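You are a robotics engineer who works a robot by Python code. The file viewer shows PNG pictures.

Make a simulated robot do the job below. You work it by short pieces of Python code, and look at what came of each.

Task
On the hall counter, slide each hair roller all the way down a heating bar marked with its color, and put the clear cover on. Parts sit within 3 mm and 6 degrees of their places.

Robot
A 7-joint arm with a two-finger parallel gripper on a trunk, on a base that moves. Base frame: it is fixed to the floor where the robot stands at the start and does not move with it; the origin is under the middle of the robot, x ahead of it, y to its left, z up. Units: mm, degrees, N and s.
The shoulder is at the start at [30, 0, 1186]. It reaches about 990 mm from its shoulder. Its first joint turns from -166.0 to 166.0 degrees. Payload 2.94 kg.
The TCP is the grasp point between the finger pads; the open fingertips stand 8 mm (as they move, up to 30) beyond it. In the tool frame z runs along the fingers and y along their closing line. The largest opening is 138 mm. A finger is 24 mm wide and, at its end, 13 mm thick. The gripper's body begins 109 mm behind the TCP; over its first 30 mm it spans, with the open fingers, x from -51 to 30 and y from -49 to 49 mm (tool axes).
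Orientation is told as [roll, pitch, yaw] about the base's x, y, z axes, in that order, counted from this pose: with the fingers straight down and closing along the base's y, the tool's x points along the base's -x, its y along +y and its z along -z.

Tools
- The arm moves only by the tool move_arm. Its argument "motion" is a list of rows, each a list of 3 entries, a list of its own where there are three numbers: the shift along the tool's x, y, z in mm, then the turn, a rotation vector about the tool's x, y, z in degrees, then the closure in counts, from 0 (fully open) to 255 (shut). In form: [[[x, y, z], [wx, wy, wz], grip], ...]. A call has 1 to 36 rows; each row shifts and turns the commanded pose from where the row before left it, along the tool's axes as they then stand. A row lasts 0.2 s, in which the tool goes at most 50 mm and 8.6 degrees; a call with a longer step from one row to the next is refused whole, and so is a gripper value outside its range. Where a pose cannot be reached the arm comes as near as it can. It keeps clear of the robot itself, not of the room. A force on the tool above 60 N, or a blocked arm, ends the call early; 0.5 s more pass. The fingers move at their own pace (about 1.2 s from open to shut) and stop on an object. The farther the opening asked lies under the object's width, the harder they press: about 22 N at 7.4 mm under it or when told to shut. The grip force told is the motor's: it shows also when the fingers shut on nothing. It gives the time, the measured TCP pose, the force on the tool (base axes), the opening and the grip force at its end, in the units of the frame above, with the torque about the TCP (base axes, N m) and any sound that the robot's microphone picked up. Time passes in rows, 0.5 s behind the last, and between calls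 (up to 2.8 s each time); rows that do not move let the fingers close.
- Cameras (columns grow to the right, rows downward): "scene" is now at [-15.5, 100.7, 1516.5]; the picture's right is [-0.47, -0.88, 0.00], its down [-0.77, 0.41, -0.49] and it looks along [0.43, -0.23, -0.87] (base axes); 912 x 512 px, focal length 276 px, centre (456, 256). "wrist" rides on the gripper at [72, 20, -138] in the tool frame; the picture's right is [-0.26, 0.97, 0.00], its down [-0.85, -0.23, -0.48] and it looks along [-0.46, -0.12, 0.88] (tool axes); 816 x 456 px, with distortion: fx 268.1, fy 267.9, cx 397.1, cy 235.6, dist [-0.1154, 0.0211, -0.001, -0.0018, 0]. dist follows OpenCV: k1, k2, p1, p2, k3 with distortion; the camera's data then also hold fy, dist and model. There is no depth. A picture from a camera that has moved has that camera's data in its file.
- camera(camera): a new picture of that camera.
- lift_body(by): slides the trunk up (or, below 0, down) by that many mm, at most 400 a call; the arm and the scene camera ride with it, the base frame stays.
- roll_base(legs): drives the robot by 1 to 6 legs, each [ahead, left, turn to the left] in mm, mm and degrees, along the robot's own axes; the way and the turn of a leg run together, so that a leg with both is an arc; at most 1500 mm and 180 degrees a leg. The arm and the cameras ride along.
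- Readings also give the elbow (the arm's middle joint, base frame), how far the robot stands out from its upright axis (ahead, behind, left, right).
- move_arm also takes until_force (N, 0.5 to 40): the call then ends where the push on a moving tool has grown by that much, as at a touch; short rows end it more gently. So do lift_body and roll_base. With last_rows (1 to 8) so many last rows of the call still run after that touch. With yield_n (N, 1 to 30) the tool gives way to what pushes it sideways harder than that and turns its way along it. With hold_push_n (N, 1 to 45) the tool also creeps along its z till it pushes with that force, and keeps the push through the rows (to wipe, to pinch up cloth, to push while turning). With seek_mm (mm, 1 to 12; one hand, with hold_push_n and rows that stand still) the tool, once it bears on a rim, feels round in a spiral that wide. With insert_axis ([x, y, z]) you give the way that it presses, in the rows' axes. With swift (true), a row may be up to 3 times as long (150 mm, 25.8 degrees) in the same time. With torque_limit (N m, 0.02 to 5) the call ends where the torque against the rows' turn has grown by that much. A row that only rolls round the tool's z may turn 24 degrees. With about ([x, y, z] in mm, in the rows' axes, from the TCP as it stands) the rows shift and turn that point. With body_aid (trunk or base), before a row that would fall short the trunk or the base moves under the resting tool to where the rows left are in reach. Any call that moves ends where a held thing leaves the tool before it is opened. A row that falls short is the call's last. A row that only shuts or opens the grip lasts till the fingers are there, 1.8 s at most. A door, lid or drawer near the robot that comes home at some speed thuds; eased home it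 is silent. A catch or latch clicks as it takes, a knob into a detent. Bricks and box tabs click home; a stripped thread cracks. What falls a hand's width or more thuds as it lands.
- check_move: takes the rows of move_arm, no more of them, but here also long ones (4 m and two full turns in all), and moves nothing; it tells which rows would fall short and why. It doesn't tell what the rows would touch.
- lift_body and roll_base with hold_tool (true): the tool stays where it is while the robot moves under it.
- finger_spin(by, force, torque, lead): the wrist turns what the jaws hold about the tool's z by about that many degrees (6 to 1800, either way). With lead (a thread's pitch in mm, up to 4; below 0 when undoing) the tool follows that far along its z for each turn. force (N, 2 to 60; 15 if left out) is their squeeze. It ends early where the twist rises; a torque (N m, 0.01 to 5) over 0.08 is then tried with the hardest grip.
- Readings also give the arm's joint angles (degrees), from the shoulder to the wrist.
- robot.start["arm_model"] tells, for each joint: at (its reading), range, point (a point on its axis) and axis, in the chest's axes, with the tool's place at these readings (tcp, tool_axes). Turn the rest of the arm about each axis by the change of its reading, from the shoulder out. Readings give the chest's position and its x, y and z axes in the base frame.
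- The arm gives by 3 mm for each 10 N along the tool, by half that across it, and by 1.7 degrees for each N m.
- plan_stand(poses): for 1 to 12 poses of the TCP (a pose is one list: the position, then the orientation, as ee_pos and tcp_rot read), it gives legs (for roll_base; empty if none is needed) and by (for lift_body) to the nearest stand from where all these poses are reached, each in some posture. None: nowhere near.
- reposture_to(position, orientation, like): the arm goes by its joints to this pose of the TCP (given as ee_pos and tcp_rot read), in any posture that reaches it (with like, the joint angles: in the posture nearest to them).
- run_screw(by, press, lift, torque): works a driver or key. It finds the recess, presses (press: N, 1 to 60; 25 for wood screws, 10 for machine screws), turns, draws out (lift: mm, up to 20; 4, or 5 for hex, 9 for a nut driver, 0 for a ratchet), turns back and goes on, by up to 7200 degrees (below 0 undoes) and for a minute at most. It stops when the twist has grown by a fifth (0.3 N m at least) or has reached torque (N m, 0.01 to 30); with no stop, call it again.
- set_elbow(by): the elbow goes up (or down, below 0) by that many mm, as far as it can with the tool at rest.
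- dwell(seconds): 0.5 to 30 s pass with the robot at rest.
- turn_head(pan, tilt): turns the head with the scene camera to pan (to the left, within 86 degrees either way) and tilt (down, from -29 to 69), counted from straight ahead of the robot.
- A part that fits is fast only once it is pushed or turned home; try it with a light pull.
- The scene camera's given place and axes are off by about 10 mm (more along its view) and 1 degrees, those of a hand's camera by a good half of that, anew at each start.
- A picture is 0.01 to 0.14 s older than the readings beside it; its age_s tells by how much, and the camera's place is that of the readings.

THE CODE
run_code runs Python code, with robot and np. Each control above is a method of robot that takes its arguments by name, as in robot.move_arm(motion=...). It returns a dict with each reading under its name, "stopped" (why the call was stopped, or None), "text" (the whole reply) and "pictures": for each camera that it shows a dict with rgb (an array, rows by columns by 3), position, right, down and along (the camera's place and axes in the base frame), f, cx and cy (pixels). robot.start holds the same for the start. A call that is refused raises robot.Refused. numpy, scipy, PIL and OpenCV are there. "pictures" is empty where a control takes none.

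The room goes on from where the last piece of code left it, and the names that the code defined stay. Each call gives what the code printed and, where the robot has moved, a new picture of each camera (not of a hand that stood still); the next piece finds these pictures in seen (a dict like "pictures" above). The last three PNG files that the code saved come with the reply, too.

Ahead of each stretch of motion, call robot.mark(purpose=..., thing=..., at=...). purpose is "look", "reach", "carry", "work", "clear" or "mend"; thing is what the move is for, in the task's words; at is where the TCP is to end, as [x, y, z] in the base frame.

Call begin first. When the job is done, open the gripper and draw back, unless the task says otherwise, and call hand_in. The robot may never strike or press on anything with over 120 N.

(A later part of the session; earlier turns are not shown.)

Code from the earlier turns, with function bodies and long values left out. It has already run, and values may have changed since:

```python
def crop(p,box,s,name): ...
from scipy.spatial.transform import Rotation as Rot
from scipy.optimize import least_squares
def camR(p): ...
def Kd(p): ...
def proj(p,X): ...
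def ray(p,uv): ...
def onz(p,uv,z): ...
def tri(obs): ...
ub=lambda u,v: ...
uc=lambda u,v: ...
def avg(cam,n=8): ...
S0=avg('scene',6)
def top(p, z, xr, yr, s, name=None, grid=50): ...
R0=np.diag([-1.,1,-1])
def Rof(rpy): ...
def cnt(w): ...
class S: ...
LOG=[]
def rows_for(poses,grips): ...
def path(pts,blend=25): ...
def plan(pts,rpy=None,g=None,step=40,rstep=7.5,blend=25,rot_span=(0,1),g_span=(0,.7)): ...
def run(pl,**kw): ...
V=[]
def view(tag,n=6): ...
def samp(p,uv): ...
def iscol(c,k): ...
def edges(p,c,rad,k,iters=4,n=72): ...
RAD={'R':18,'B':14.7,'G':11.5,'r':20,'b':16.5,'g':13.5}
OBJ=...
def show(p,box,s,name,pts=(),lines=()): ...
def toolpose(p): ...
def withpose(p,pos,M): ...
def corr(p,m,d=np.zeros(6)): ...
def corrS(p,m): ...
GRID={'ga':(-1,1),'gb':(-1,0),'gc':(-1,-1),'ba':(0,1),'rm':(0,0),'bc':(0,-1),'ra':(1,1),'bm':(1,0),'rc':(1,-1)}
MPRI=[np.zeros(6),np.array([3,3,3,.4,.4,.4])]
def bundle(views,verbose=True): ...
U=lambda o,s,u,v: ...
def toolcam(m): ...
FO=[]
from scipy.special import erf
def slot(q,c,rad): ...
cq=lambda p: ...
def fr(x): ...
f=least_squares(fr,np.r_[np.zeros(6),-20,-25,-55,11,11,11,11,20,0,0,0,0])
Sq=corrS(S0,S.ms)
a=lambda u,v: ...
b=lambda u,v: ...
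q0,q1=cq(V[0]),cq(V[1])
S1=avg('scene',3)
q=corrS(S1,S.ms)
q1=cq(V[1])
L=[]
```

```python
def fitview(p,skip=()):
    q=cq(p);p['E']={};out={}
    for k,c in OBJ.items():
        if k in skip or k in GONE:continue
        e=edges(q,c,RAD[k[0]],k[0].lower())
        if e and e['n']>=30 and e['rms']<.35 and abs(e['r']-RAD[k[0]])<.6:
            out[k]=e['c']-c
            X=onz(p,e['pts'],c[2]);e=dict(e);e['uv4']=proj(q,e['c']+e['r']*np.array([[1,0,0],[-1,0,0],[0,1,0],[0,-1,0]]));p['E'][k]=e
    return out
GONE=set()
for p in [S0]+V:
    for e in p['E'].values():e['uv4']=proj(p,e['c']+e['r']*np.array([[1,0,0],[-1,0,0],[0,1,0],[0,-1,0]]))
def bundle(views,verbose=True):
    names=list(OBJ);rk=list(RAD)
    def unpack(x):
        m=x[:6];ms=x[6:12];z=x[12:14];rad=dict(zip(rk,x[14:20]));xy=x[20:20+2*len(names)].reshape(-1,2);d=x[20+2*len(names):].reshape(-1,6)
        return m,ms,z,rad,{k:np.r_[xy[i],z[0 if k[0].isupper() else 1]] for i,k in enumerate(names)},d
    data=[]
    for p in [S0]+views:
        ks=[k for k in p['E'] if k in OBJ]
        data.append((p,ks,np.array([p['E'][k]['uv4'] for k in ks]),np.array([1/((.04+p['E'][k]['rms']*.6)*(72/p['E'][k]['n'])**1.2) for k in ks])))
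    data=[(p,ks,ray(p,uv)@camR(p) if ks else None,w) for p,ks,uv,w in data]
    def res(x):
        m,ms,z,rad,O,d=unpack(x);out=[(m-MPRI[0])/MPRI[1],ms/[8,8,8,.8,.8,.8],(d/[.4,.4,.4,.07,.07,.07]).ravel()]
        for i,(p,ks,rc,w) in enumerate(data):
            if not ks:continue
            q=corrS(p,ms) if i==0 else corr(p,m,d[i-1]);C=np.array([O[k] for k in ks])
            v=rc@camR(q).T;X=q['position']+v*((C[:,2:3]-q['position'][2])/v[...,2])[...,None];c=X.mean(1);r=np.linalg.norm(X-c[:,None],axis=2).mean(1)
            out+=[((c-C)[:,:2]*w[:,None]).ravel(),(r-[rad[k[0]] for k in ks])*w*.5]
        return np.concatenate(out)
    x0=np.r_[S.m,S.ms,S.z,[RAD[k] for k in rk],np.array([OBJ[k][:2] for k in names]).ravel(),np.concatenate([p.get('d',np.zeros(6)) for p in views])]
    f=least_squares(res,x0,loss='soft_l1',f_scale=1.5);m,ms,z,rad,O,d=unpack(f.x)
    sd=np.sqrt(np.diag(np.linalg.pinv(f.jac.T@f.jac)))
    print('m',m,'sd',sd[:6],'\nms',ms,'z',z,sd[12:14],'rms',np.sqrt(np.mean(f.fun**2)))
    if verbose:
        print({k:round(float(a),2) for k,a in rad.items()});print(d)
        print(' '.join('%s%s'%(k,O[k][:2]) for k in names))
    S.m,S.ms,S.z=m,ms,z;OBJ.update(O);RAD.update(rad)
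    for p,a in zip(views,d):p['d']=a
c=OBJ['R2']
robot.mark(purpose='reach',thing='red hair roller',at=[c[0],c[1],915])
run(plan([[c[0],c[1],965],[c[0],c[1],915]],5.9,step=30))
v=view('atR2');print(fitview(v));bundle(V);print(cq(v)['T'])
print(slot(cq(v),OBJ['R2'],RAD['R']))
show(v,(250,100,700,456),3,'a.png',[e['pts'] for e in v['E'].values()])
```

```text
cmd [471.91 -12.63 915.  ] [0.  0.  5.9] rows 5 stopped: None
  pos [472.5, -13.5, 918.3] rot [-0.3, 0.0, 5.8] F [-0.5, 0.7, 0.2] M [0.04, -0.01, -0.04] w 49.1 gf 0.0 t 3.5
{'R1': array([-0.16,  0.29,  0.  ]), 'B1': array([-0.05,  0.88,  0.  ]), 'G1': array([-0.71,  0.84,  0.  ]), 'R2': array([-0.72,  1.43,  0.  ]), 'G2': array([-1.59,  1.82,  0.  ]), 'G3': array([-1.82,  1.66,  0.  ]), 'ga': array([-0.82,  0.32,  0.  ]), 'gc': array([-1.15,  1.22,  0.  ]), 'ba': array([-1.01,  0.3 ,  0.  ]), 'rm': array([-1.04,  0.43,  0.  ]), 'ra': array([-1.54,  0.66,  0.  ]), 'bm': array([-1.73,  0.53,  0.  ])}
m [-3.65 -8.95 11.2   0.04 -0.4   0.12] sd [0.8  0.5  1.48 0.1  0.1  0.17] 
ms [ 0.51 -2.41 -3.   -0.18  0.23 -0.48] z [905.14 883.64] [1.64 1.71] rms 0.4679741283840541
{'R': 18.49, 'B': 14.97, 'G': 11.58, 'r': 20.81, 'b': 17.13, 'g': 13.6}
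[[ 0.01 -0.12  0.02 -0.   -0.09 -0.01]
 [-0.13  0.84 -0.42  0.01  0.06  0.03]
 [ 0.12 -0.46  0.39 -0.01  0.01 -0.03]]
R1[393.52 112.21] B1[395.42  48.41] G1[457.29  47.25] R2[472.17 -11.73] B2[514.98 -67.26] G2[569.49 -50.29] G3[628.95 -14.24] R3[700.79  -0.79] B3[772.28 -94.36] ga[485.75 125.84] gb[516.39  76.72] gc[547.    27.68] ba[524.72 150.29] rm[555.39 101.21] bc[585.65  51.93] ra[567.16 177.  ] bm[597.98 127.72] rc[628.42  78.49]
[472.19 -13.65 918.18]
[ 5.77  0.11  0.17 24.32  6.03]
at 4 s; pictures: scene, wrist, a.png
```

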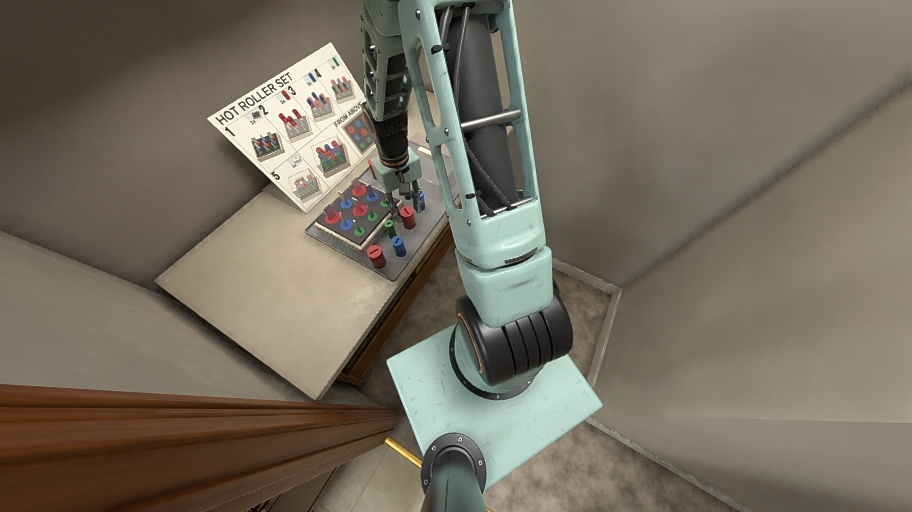

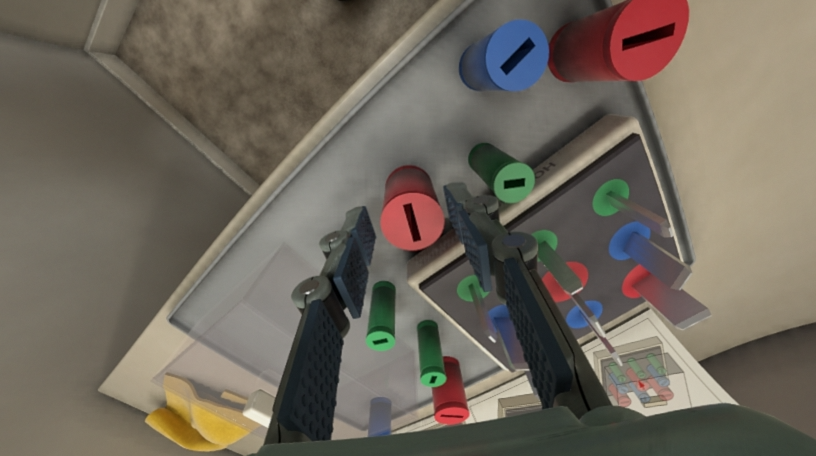

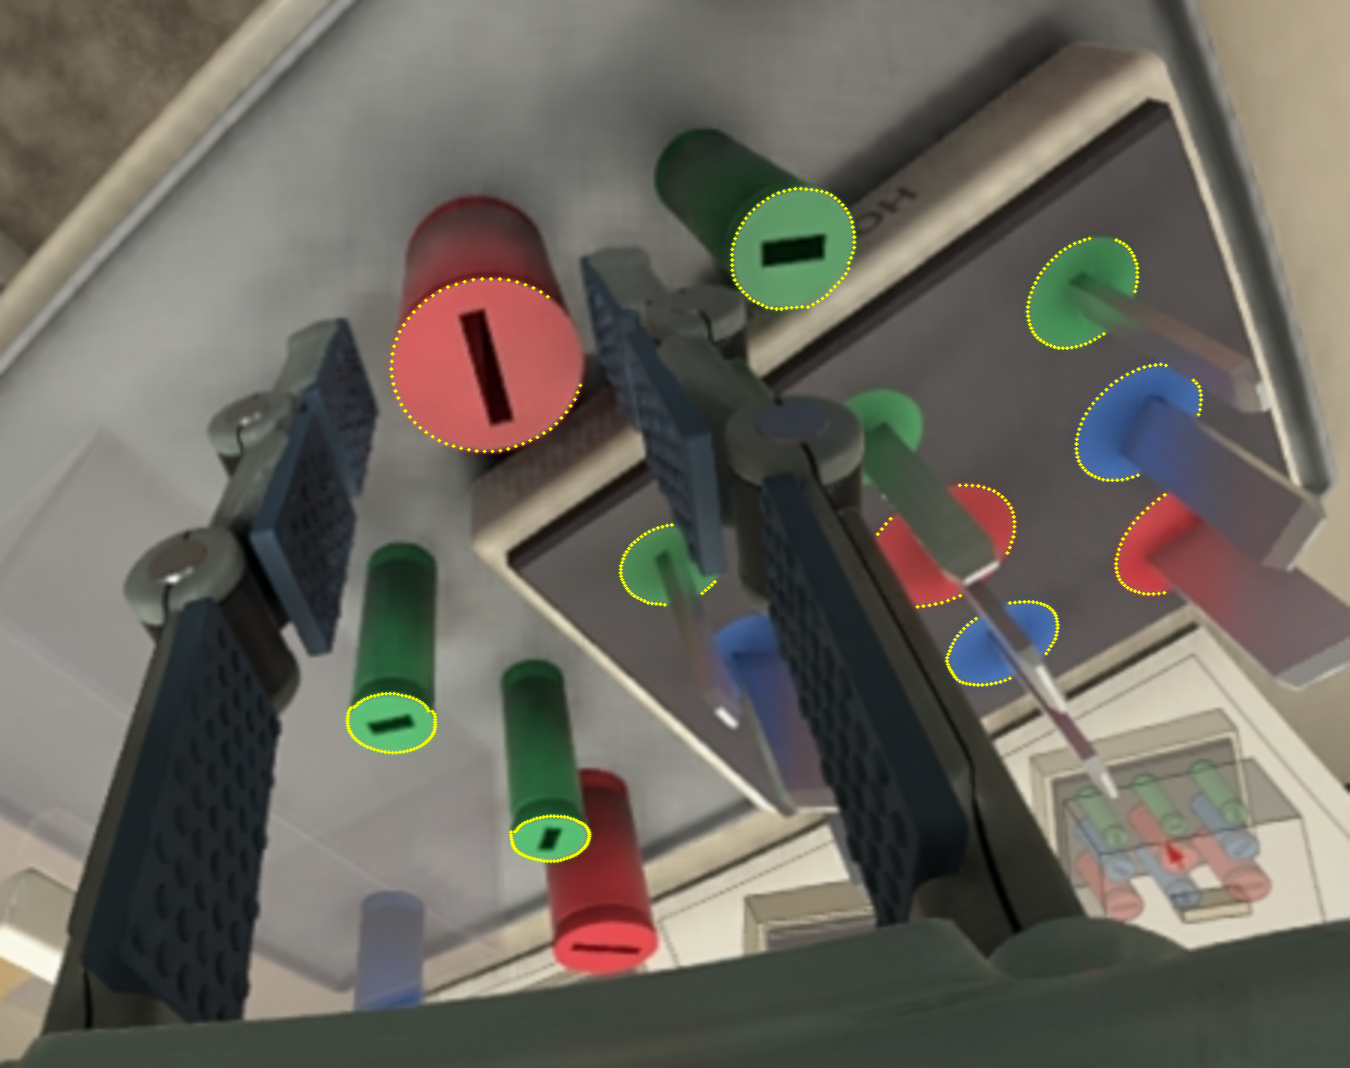

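```python
def gridfit():
    ks=list(GRID);G=np.array([GRID[k] for k in ks],float);P=np.array([OBJ[k][:2] for k in ks])
    def md(x):
        a=np.radians(x[2]);return x[:2]+(G*x[3:5])@np.array([[np.cos(a),np.sin(a)],[-np.sin(a),np.cos(a)]])+np.outer((G[:,0]>0)*x[5],[np.cos(a),np.sin(a)])
    f=least_squares(lambda x:(md(x)-P).ravel(),[555,100,32,47,58,0]);print('grid',f.x,'max res',np.abs(f.fun).max());return f.x
gx=gridfit();A0=gx[2]
BA={'ra':90,'rm':0,'rc':90,'bm':0,'ba':-45,'bc':45,'ga':0,'gb':90,'gc':0}
BW={'r':23,'b':16.3,'g':10}
def rect(c,a,l,w,z):
    a=np.radians(a);u=np.array([np.cos(a),np.sin(a),0]);v=np.array([-np.sin(a),np.cos(a),0]);c=np.array([c[0],c[1],z])
    return np.array([c+i*l/2*u+j*w/2*v for i,j in((1,1),(1,-1),(-1,-1),(-1,1))])
def barlines(q,h=48,ks=None):
    L=[]
    for k in ks or BA:
        L+=[proj(q,rect(OBJ[k],A0+BA[k],BW[k[0]],3,S.z[1])),proj(q,rect(OBJ[k],A0+BA[k],BW[k[0]],3,S.z[1]+h))]
    return L
show(V[2],(450,160,720,390),5,'a.png',lines=barlines(cq(V[2])));show(V[1],(420,140,620,330),6,'b.png',lines=barlines(cq(V[1])));crop(V[2],(530,160,720,380),6,'c.png')
```

```text
grid [555.27 101.11  31.94  45.9   57.9    4.32] max res 0.25066005393159685
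at 4 s; pictures: a.png, b.png, c.png
```

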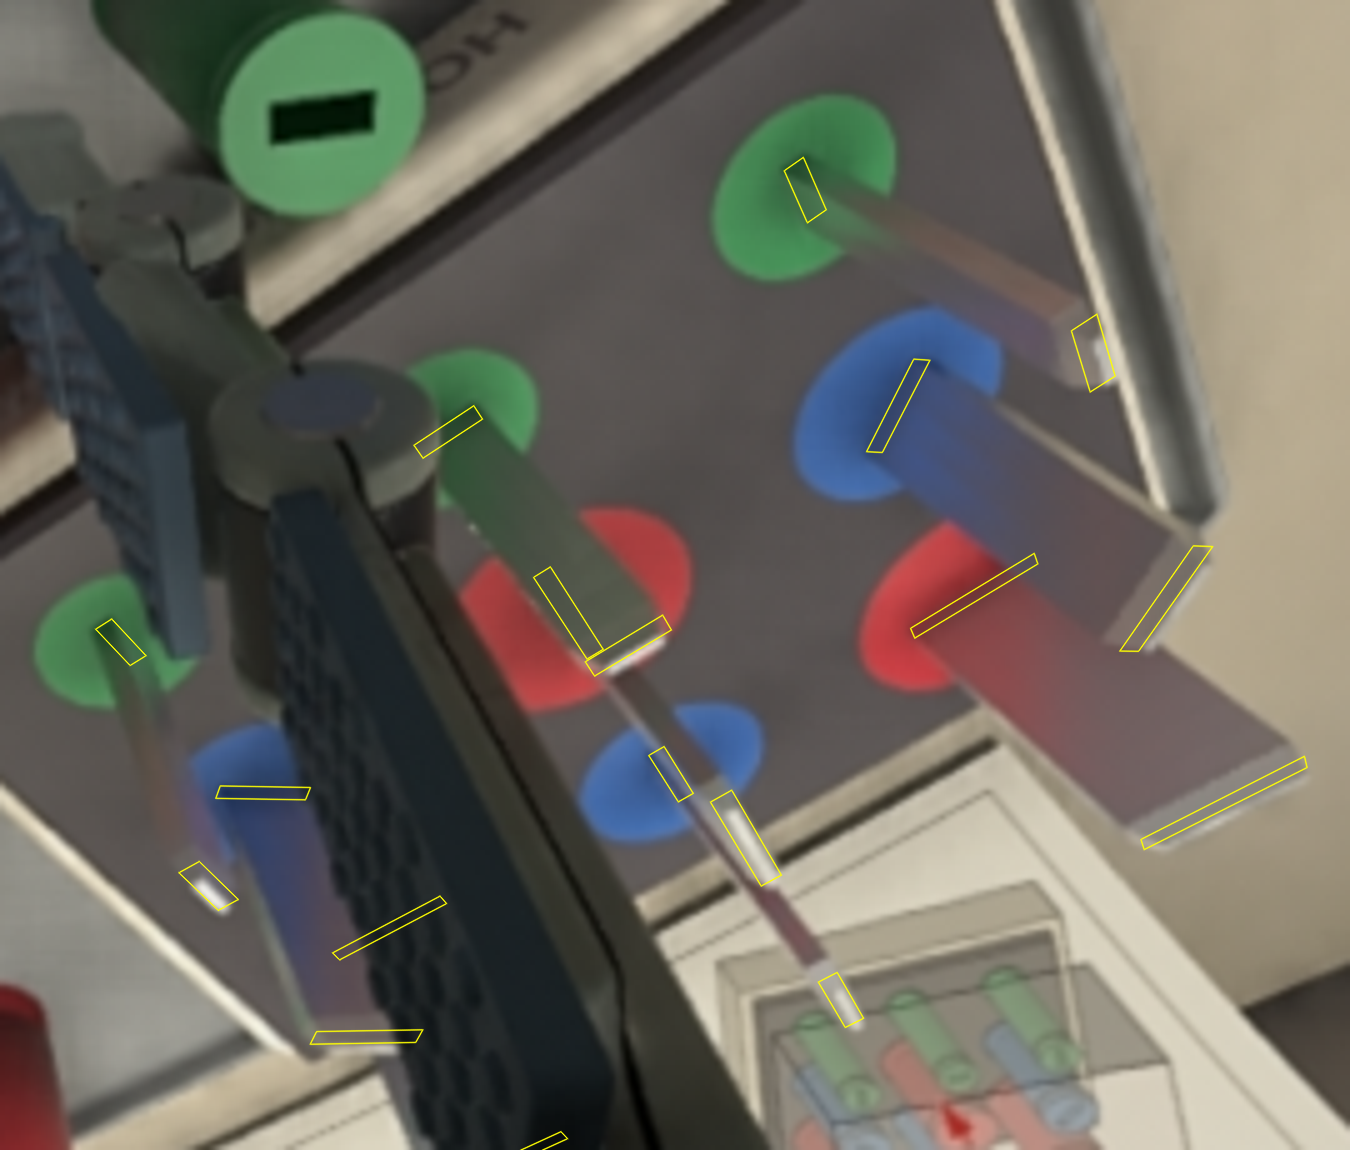

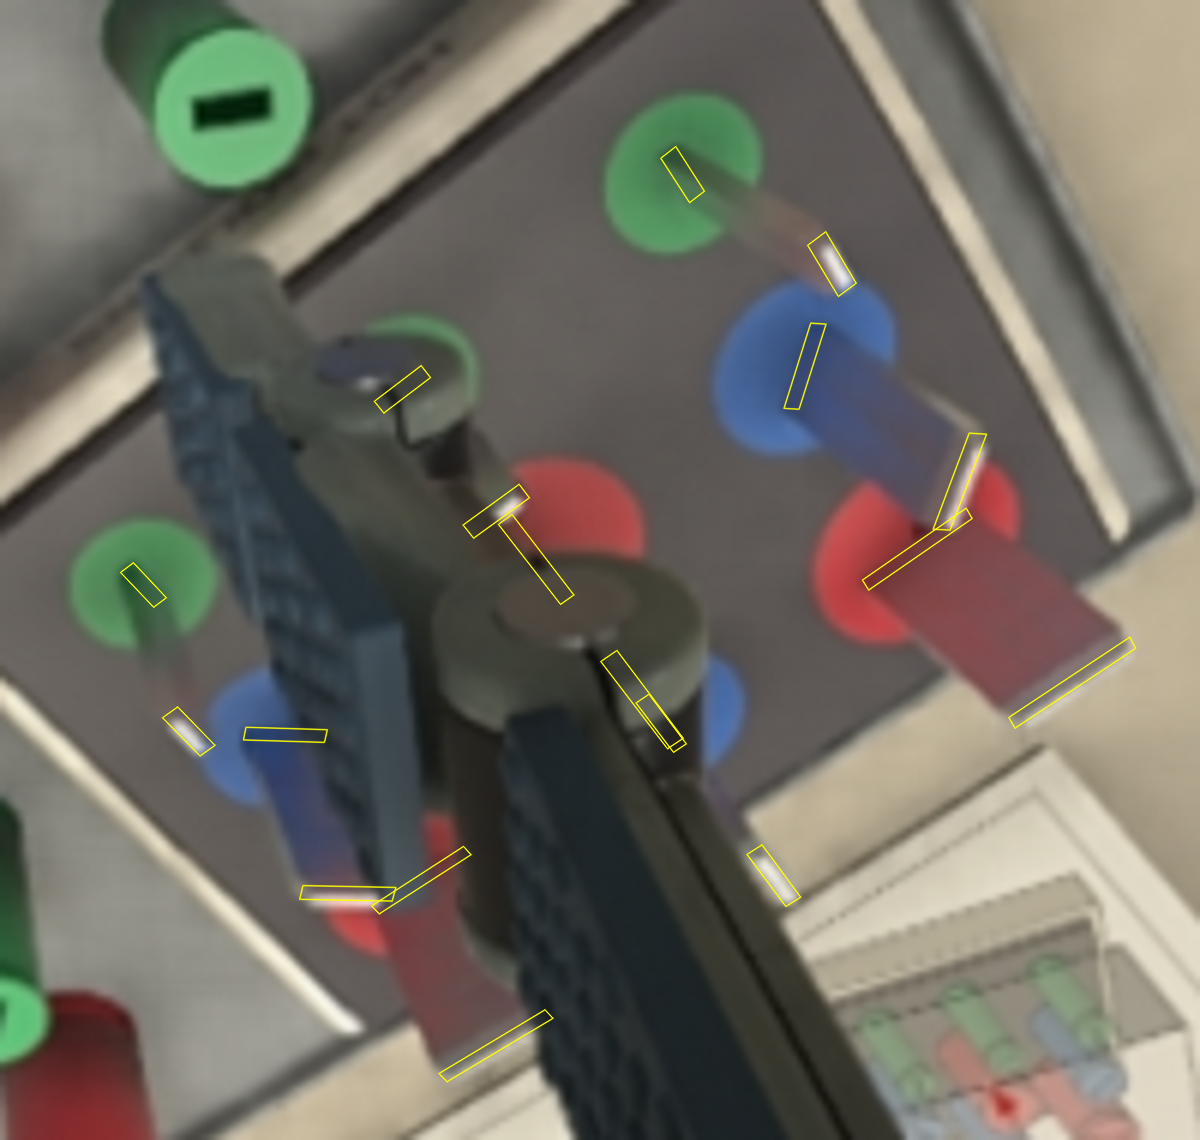

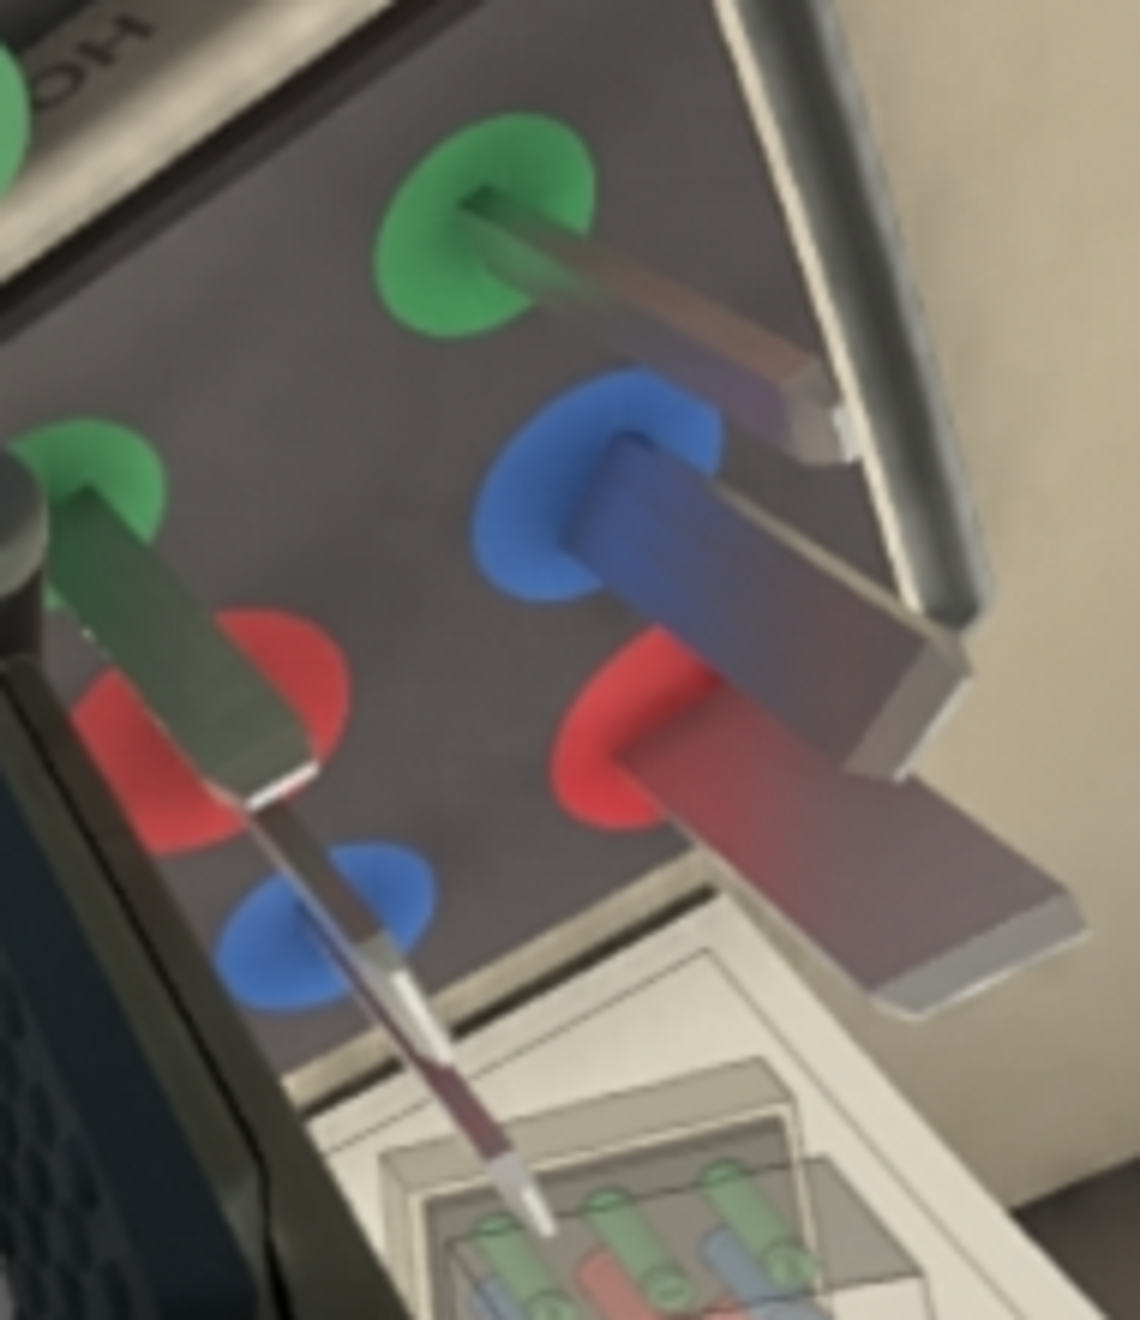

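```python
def sync(v):
    q=cq(v);S.p=q['T'].copy();S.R=q['TR'].copy();print('tool',S.p,Rot.from_matrix(S.R@R0).as_euler('xyz',degrees=True))
def circ(c,r,R=np.eye(3)):
    th=np.linspace(0,2*np.pi,60);return np.array(c)+r*np.stack([np.cos(th),np.sin(th),0*th],1)@R.T
q=cq(V[2])
show(V[2],(350,0,700,330),3.6,'a.png',lines=[proj(q,circ(OBJ[k]-[0,0,60],RAD[k[0]])) for k in('R1','B1','G1','R2','G2')])
sync(V[2]);c=OBJ['R2']
rows,p,R=plan([[c[0],c[1],914]],5.8)
rows+=[[[0,0,0],[0,0,0],cnt(28.5)]]
run((rows,p,R))
v=view('gripR2');print(fitview(v));e=v['E'].pop('R2',None);bundle(V,False);sync(v)
crop(v,(320,140,520,320),6,'b.png')
```

```text
tool [472.19 -13.65 918.18] [-0.24 -0.16  5.89]
cmd [472.17 -11.73 914.  ] [0.  0.  5.8] rows 2 stopped: None
  pos [472.1, -12.6, 913.3] rot [0.1, 0.2, 5.8] F [1.0, 0.5, 0.3] M [0.03, -0.01, 0.04] w 37.0 gf 22.2 t 4.8
{'R1': array([-0.01, -0.96,  0.  ]), 'B1': array([ 0.02, -0.63,  0.  ]), 'G1': array([-0.31, -0.74,  0.  ]), 'R2': array([-0.88, -0.84,  0.  ]), 'G2': array([-1.01, -0.26,  0.  ]), 'G3': array([-1.42, -0.42,  0.  ]), 'R3': array([-1.69, -0.71,  0.  ]), 'ga': array([-0.39, -1.09,  0.  ]), 'gb': array([-0.51, -0.82,  0.  ]), 'ba': array([-0.53, -1.27,  0.  ]), 'rm': array([-0.62, -1.02,  0.  ]), 'ra': array([-0.81, -1.25,  0.  ]), 'bm': array([-0.95, -1.1 ,  0.  ])}
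m [-3.67 -8.95 11.19  0.09 -0.39  0.12] sd [0.8  0.5  1.48 0.09 0.08 0.16] 
ms [ 0.58 -2.11 -3.51 -0.23  0.23 -0.49] z [904.8  883.23] [1.58 1.62] rms 0.45122140248235715
tool [472.07 -12.27 913.99] [0.08 0.14 5.87]
at 5 s; pictures: scene, wrist, a.png, b.png
```

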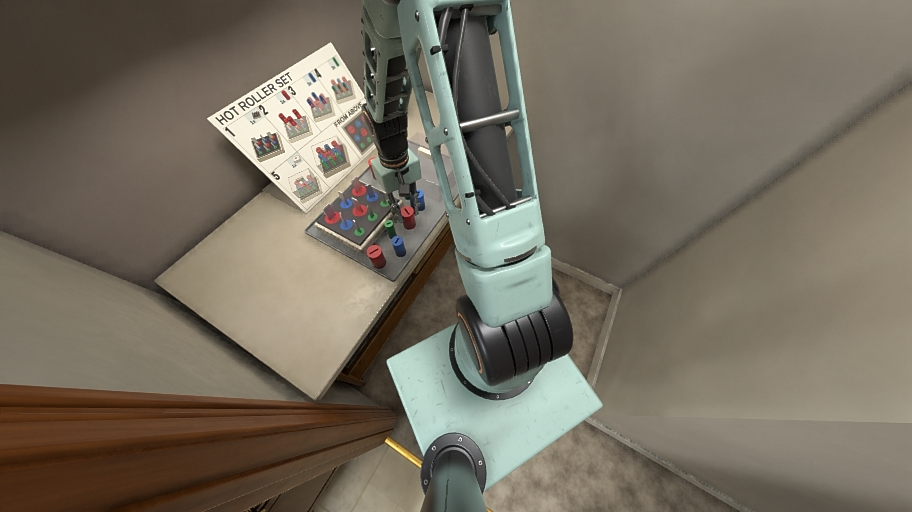

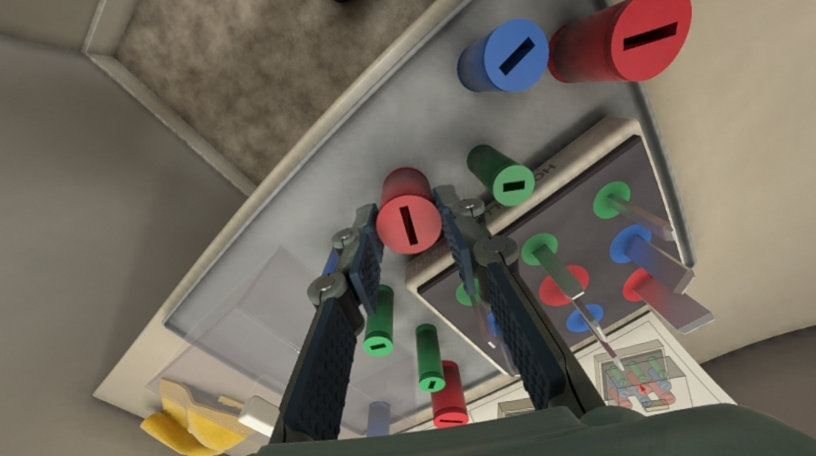

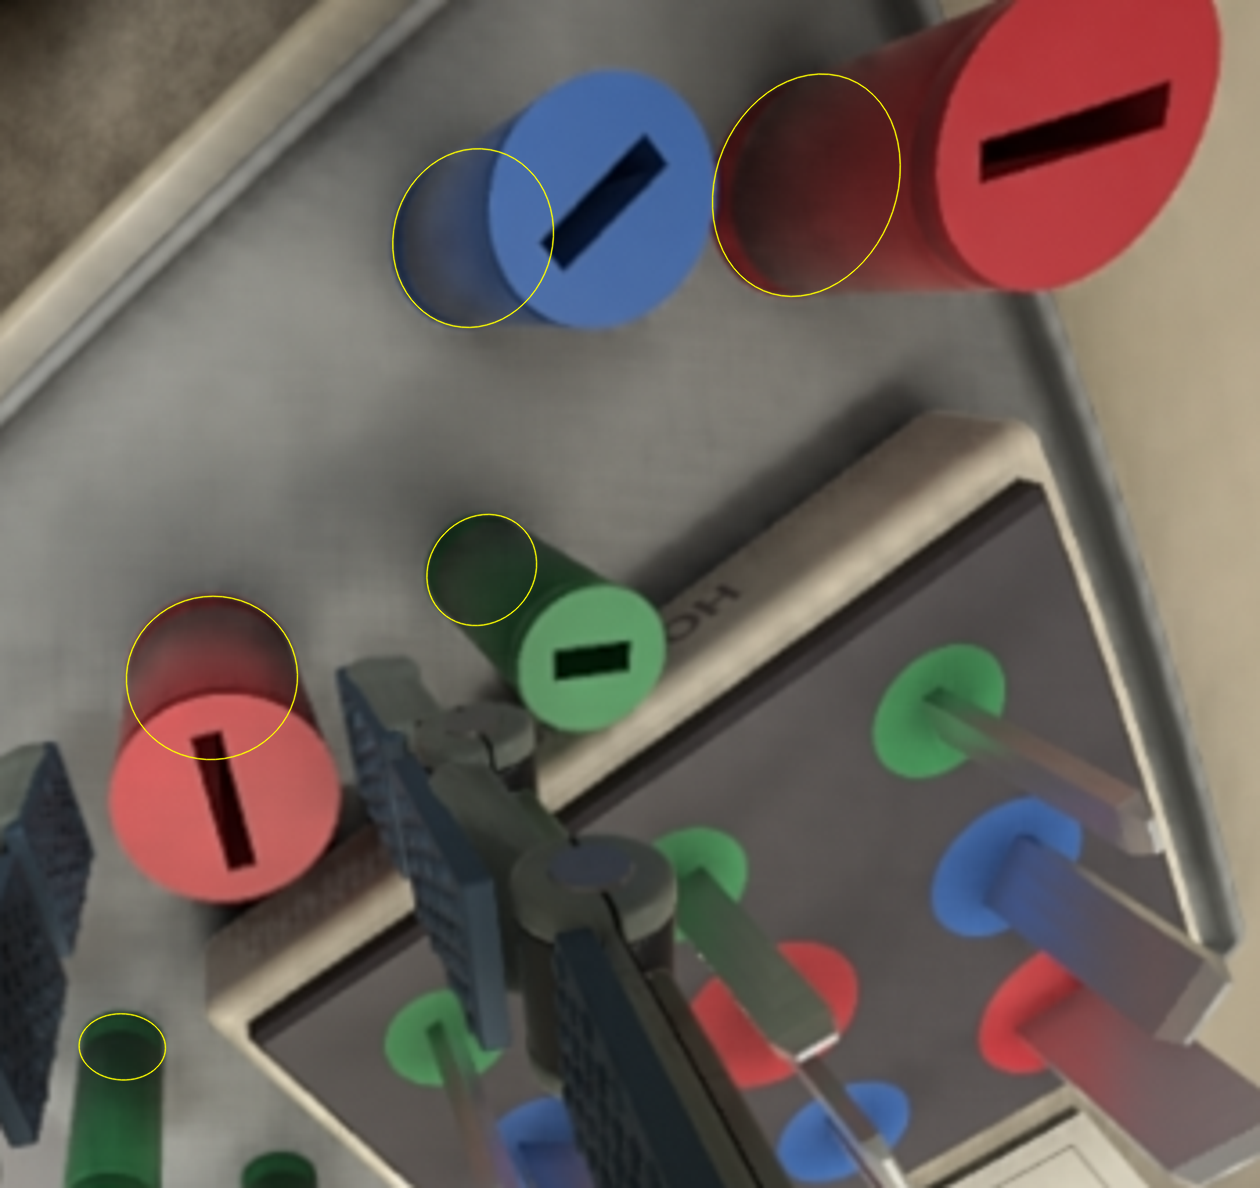

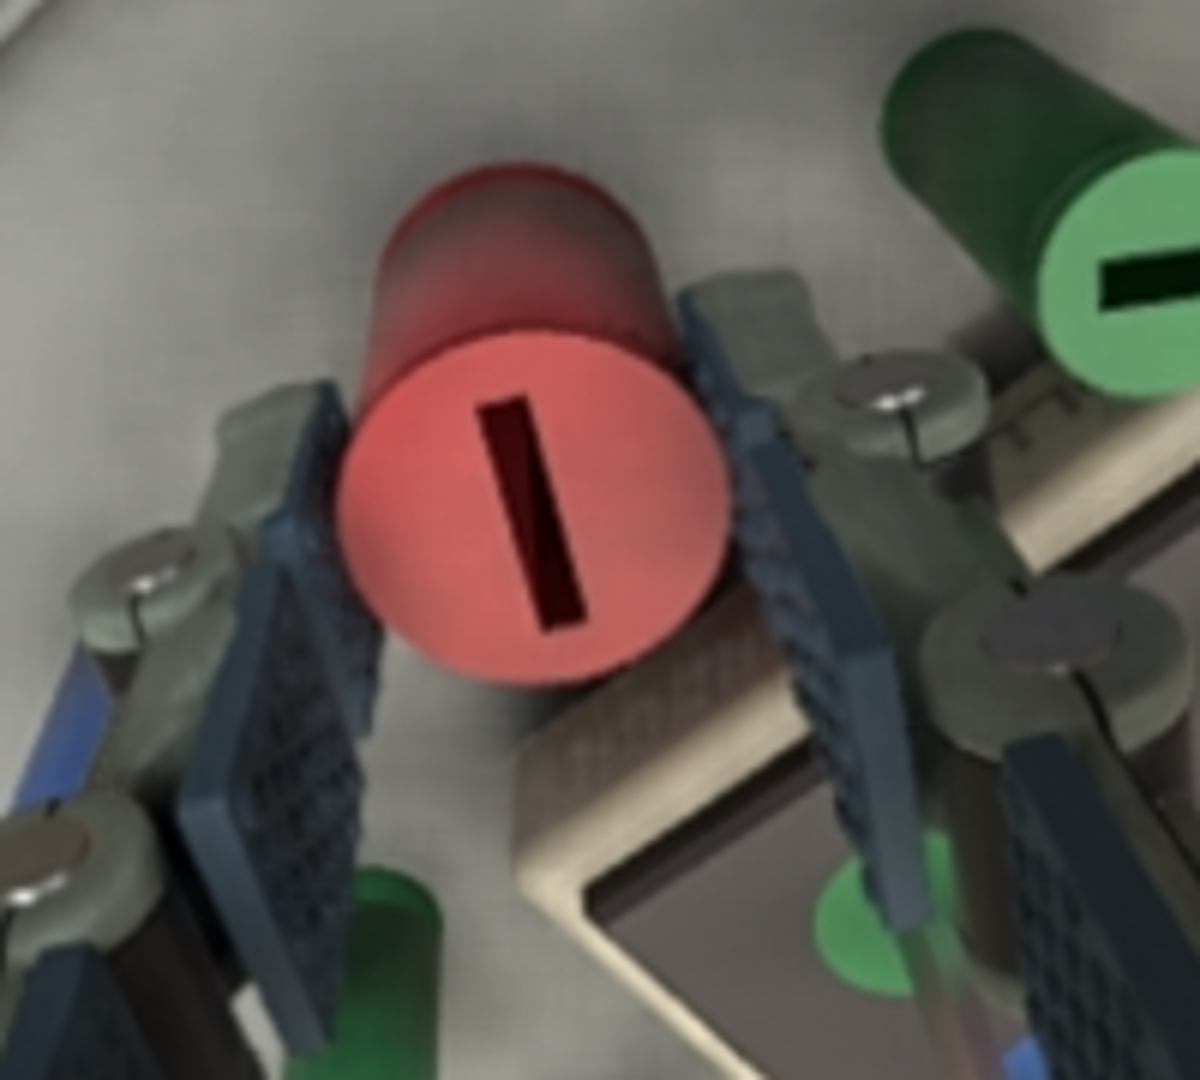

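```python
def tcam(p):
    q=toolcam(S.m);q['rgb']=p['rgb'];q['f32']=p['f32'];return q
def arcfit(q,c,rad,span=62):
    c=np.array(c,float);a0=np.arctan2(*(q['position']-c)[[1,0]]);th=a0+np.radians(np.linspace(-span,span,41));d=np.stack([np.cos(th),np.sin(th),0*th],1)
    for half in (3,2,1.8):
        u0=proj(q,c+d*rad);tg=np.gradient(u0,axis=0);nr=np.stack([tg[:,1],-tg[:,0]],1);nr/=np.linalg.norm(nr,axis=1,keepdims=True);nr*=np.sign(((u0-proj(q,c))*nr).sum(1))[:,None]
        ts=np.linspace(-half,half,41);C=samp(q,u0[:,None]+ts[None,:,None]*nr[:,None]);ci=C[:,:3].mean(1);co=C[:,-3:].mean(1);pts=[]
        for i in range(len(th)):
            dv=ci[i]-co[i]
            if np.linalg.norm(dv)<18:continue
            a=(C[i]-co[i])@dv/(dv@dv);j=np.argmax(a<.5)
            if j:pts.append(u0[i]+(ts[j-1]+(a[j-1]-.5)/(a[j-1]-a[j])*(ts[1]-ts[0]))*nr[i])
        if len(pts)<10:return c,9,np.zeros((0,2))
        pts=np.array(pts);X=onz(q,pts,c[2])[:,:2]
        f=least_squares(lambda x:np.linalg.norm(X-x,axis=1)-rad,c[:2],loss='soft_l1',f_scale=.2);c[:2]=f.x
    return c,np.median(np.abs(f.fun))*1.48,pts
def inhand(p,k,zt):
    q=tcam(p);e=edges(q,[0,0,zt],RAD[k[0]],k[0].lower());s=slot(q,e['c'],RAD[k[0]])
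    b,rms,pts=arcfit(q,e['c']+[0,0,60],RAD[k[0]])
    print('in hand: top',e['c'],'r %.2f rms %.2f n %d'%(e['r'],e['rms'],e['n']),'slot',s,'bottom',b,'rms %.2f n %d'%(rms,len(pts)))
    return dict(top=e['c'],bot=b,ang=s[0],pts=[e['pts'],pts],r=e['r'])
q=cq(V[3]);zt=q['T'][2]-S.z[0];H0=inhand(V[3],'R2',zt);print('vertical in tool *60',q['TR'].T@[0,0,-60])
GONE.add('R2');b=OBJ['rm']
robot.mark(purpose='carry',thing='red hair roller',at=[b[0],b[1],S.z[1]+60+zt])
run(plan([[S.p[0],S.p[1],1025],[b[0],b[1],1025],[b[0],b[1],1010]],A0+H0['ang'],step=35,blend=25,rot_span=(.25,.95)))
v=view('overrm');print(fitview(v));bundle(V);sync(v);gx=gridfit();A0=gx[2]
H=inhand(v,'R2',zt)
show(v,(280,100,560,340),5,'a.png',H['pts'],lines=barlines(cq(v),49.3))
```

```text
in hand: top [ 0.36 -0.23  9.18] r 18.53 rms 0.07 n 48 slot [ 0.04 -0.34  0.35 23.99 10.63] bottom [ 0.41 -0.08 69.18] rms 0.05 n 41
vertical in tool *60 [-0.14 -0.08 60.  ]
cmd [ 555.47  100.81 1010.  ] [ 0.    0.   31.98] rows 10 stopped: None
  pos [555.1, 102.3, 1006.8] rot [0.3, 0.0, 31.6] F [-0.9, -0.3, -0.1] M [-0.02, -0.04, -0.01] w 37.0 gf 21.4 t 7.3
{'G1': array([1.05, 0.43, 0.  ]), 'B2': array([1.76, 0.48, 0.  ]), 'G2': array([1.53, 0.39, 0.  ]), 'G3': array([1.37, 0.19, 0.  ]), 'R3': array([1.61, 0.19, 0.  ]), 'B3': array([2.02, 0.32, 0.  ]), 'ga': array([1.19, 0.58, 0.  ]), 'gb': array([1.34, 0.53, 0.  ]), 'gc': array([1.4 , 0.38, 0.  ]), 'ba': array([1.29, 0.68, 0.  ]), 'rm': array([1.28, 0.42, 0.  ]), 'bc': array([1.82, 0.5 , 0.  ])}
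m [-3.72 -8.69 11.21  0.14 -0.35  0.18] sd [0.72 0.52 1.48 0.07 0.06 0.14] 
ms [ 0.17 -0.56 -3.32 -0.31  0.21 -0.53] z [904.51 882.77] [1.55 1.57] rms 0.493524706601033
{'R': 18.5, 'B': 14.98, 'G': 11.54, 'r': 20.76, 'b': 17.12, 'g': 13.59}
[[-0.09 -0.22  0.33  0.   -0.11 -0.01]
 [ 0.06  0.93 -0.59  0.    0.04  0.03]
 [ 0.27 -0.58  0.11 -0.02  0.   -0.03]
 [ 0.16  0.24  0.38  0.   -0.03  0.03]
 [-0.45 -0.11 -0.33 -0.02  0.06 -0.02]]
R1[393.73 112.23] B1[395.59  48.41] G1[457.5   47.16] R2[472.42 -11.93] B2[515.74 -67.43] G2[569.96 -50.66] G3[629.35 -14.66] R3[701.3   -1.37] B3[773.05 -94.98] ga[486.14 125.83] gb[516.88  76.64] gc[547.52  27.41] ba[525.19 150.21] rm[555.93 101.03] bc[586.55  51.69] ra[567.63 176.89] bm[598.5  127.57] rc[629.13  78.23]
tool [ 555.67  100.77 1006.68] [ 0.27  0.08 31.69]
grid [555.88 100.99  31.95  46.01  58.05   4.14] max res 0.10009826015442513
Traceback (most recent call last):
  File "code14", line 28, in <module>
    H=inhand(v,'R2',zt)
  File "code14", line 19, in inhand
    q=tcam(p);e=edges(q,[0,0,zt],RAD[k[0]],k[0].lower());s=slot(q,e['c'],RAD[k[0]])
                                                                  ~^^^^^
TypeError: 'NoneType' object is not subscriptable
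at 7 s; pictures: scene, wrist
```

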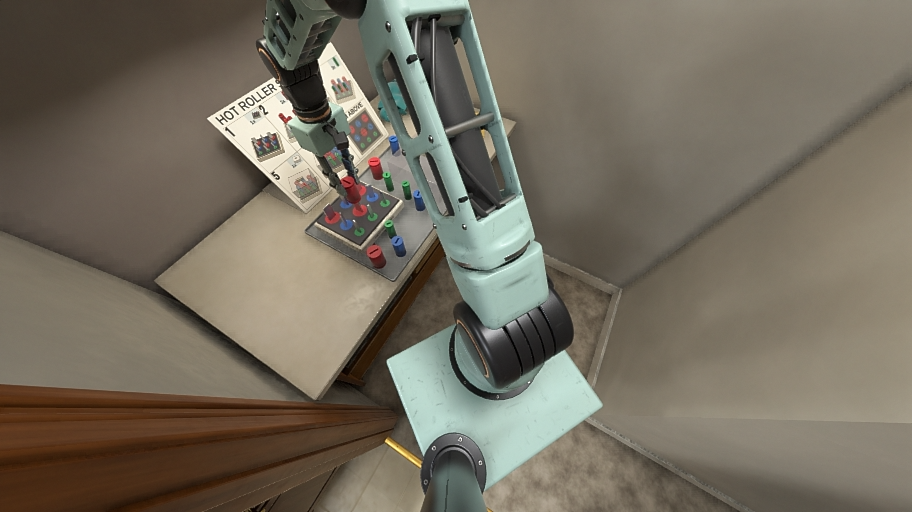

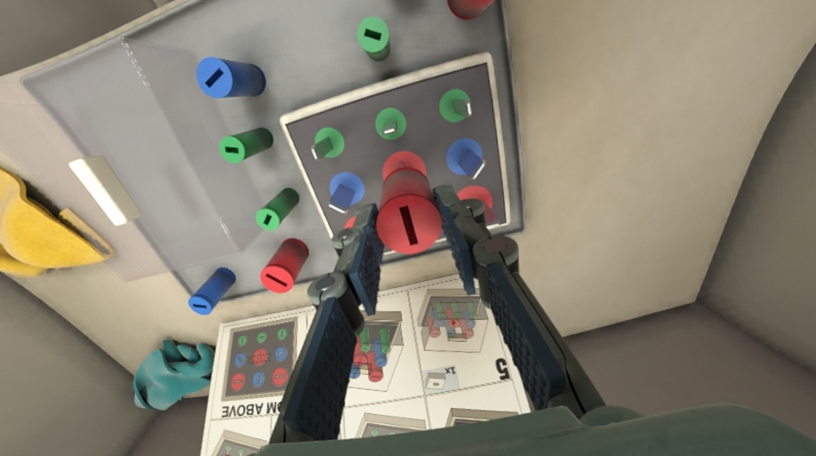

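```python
def ringfit(q,c,rad,k):
    c=np.array(c,float);th=np.arange(90)*2*np.pi/90;d=np.stack([np.cos(th),np.sin(th),0*th],1);rr=rad;ch='rgb'.index(k)
    for half in (4,2.5,1.8,1.8):
        u0=proj(q,c+d*rr);tg=np.roll(u0,-1,0)-np.roll(u0,1,0);nr=np.stack([tg[:,1],-tg[:,0]],1);nr/=np.linalg.norm(nr,axis=1,keepdims=True);nr*=np.sign(((u0-proj(q,c))*nr).sum(1))[:,None]
        ts=np.linspace(-half,half,41);C=samp(q,u0[:,None]+ts[None,:,None]*nr[:,None]);ci=C[:,:3].mean(1);co=C[:,-3:].mean(1);pts=[]
        for i in range(len(th)):
            dv=ci[i]-co[i]
            if np.linalg.norm(dv)<22 or ci[i].argmax()!=ch or ci[i].max()<1.35*ci[i].min() or ci[i].max()<70:continue
            a=(C[i]-co[i])@dv/(dv@dv);j=np.argmax(a<.5)
            if j:pts.append(u0[i]+(ts[j-1]+(a[j-1]-.5)/(a[j-1]-a[j])*(ts[1]-ts[0]))*nr[i])
        pts=np.array(pts);X=onz(q,pts,c[2])[:,:2]
        f=least_squares(lambda x:np.r_[np.linalg.norm(X-x[:2],axis=1)-x[2],x[2]-rad],[c[0],c[1],rr],loss='cauchy',f_scale=.15*half);c[:2]=f.x[:2];rr=f.x[2]
    return dict(pts=pts,c=c,r=rr,rms=np.median(np.abs(f.fun))*1.48,n=len(pts))
def slot2(q,c,k):
    # fits a blurred rectangle on a smooth ground, in the picture's own pixels
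    rad=RAD[k[0]];L0={'R':24.4,'B':17.6,'G':11.2}[k[0]];u=proj(q,circ(c,rad));lo=np.floor(u.min(0)).astype(int).clip(0);hi=np.minimum(np.ceil(u.max(0)).astype(int),[q['rgb'].shape[1]-1,q['rgb'].shape[0]-1])
    uv=np.stack(np.meshgrid(np.arange(lo[0],hi[0]+1),np.arange(lo[1],hi[1]+1)),-1).reshape(-1,2);X=onz(q,uv,c[2])[:,:2]-c[:2]
    J=np.linalg.inv(np.stack([proj(q,c+[1,0,0])-proj(q,c),proj(q,c+[0,1,0])-proj(q,c)],1))
    mk=np.linalg.norm(X,axis=1)<rad-2.3;X=X[mk];I=q['f32'][uv[mk,1],uv[mk,0],'RGB'.index(k[0])]
    def md(x):
        a=np.radians(x[0]);e1=np.array([np.cos(a),np.sin(a)]);e2=np.array([-np.sin(a),np.cos(a)]);s=(X-x[1:3])@e1;t=(X-x[1:3])@e2
        s1=x[5]*np.linalg.norm(e1@J)*1.414;s2=x[5]*np.linalg.norm(e2@J)*1.414
        m=.25*(erf((s+x[3]/2)/s1)-erf((s-x[3]/2)/s1))*(erf((t+x[4]/2)/s2)-erf((t-x[4]/2)/s2))
        A=np.stack([1-m,(1-m)*s,(1-m)*t,(1-m)*s*s,(1-m)*t*t,(1-m)*s*t,m,m*s],1)
        return np.r_[A@np.linalg.lstsq(A,I,rcond=None)[0]-I,(x[4]-4.4)*10]
    a0=min(range(-90,90,10),key=lambda a:(md(np.array([a,0,0,L0,4.4,.7]))**2).sum())
    f=least_squares(md,[a0,0,0,L0,4.4,.7]);return f.x[:5]
def inhand(p,k,zt):
    q=tcam(p);e=ringfit(q,[0.3,-.2,zt],RAD[k[0]],k[0].lower());s=slot2(q,e['c'],k)
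    b,rms,pts=arcfit(q,e['c']+[0,0,60],RAD[k[0]])
    print('in hand: top',e['c'],'r %.2f rms %.2f n %d'%(e['r'],e['rms'],e['n']),'slot',s,'bottom',b,'rms %.2f n %d'%(rms,len(pts)))
    return dict(top=e['c'],bot=b,ang=s[0],pts=[e['pts'],pts],r=e['r'])
H0=inhand(V[3],'R2',zt);H=inhand(v,'R2',zt)
show(v,(280,80,560,320),5,'a.png',H['pts'],lines=barlines(cq(v),49.3))
for k in OBJ:
    if k[0].isupper():print(k,*[slot2(cq(p),OBJ[k],k)[[0,3,4]] for p in V if k in p['E']])
for p,R,r in LOG:print(p,r['ee_pos'],r['joint angles'],r['chest position'],r['trunk travel left (down, up)'],r['robot x, y, heading'])
```

```text
in hand: top [ 0.45 -0.17  9.18] r 18.53 rms 0.08 n 90 slot [ 0.01  0.01  0.05 24.85  4.8 ] bottom [ 0.51 -0.04 69.18] rms 0.07 n 41
in hand: top [ 0.3  -0.21  9.18] r 18.55 rms 0.09 n 90 slot [ 0.04  0.14  0.04 24.9   4.85] bottom [ 0.63 -0.05 69.18] rms 0.11 n 41
R1 [-81.34  24.57   4.6 ] [-81.36  24.64   4.58] [-81.46  24.76   4.77] [-81.46  24.77   4.78]
B1 [-52.19  17.71   4.47] [-51.81  17.74   4.72] [-51.87  17.83   4.88] [-51.86  17.88   4.89]
G1 [-89.71  11.24   4.5 ] [-90.66  11.65   4.63] [-90.68  11.84   4.76] [-90.13  11.84   4.76] [-90.15  11.84   4.77]
R2 [ 5.93 24.52  4.51] [ 5.9  24.71  4.56] [ 5.87 24.78  4.76]
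B2 [-40.46  17.79   4.81]
G2 [-82.56  11.5    4.64] [-80.9   11.59   4.32] [-81.4   11.74   4.6 ] [-81.32  11.78   4.55] [-81.25  11.69   4.73]
G3 [-18.8   11.66   4.26] [-18.07  11.5    4.38] [-17.78  11.39   4.65] [-17.19  11.62   4.62] [-17.62  11.41   4.58]
R3 [68.21 24.54  4.2 ] [68.63 24.22  4.04] [70.59 24.53  3.4 ] [69.85 24.55  4.54]
B3 [-78.94  17.55   4.29] [-78.81  17.2    4.24] [-78.48  17.62   4.39]
[ 465.   -3. 1015.] [465.1, -2.8, 1016.2] [7.6, 21.5, 8.6, 113.3, -4.5, 45.6, -1.2] [0.1, 0.3, 1185.0] [-406.0, 47.0] [-5.4, -2.5, -0.0]
[471.91 -12.63 915.  ] [472.5, -13.5, 918.3] [7.0, 33.5, 6.5, 114.5, -7.1, 32.2, -1.4] [0.3, 0.5, 1185.0] [-406.0, 47.0] [-5.4, -2.5, -0.0]
[472.17 -11.73 914.  ] [472.1, -12.6, 913.3] [7.1, 34.2, 6.7, 114.2, -6.9, 32.2, -1.6] [0.3, 0.4, 1184.9] [-406.0, 47.0] [-5.4, -2.5, -0.0]
[ 555.47  100.81 1010.  ] [555.1, 102.3, 1006.8] [-0.4, 35.9, 14.6, 91.8, -10.3, 53.8, -13.1] [0.4, 0.4, 1185.0] [-406.0, 47.0] [-5.4, -2.5, -0.0]
at 7 s; pictures: a.png
```

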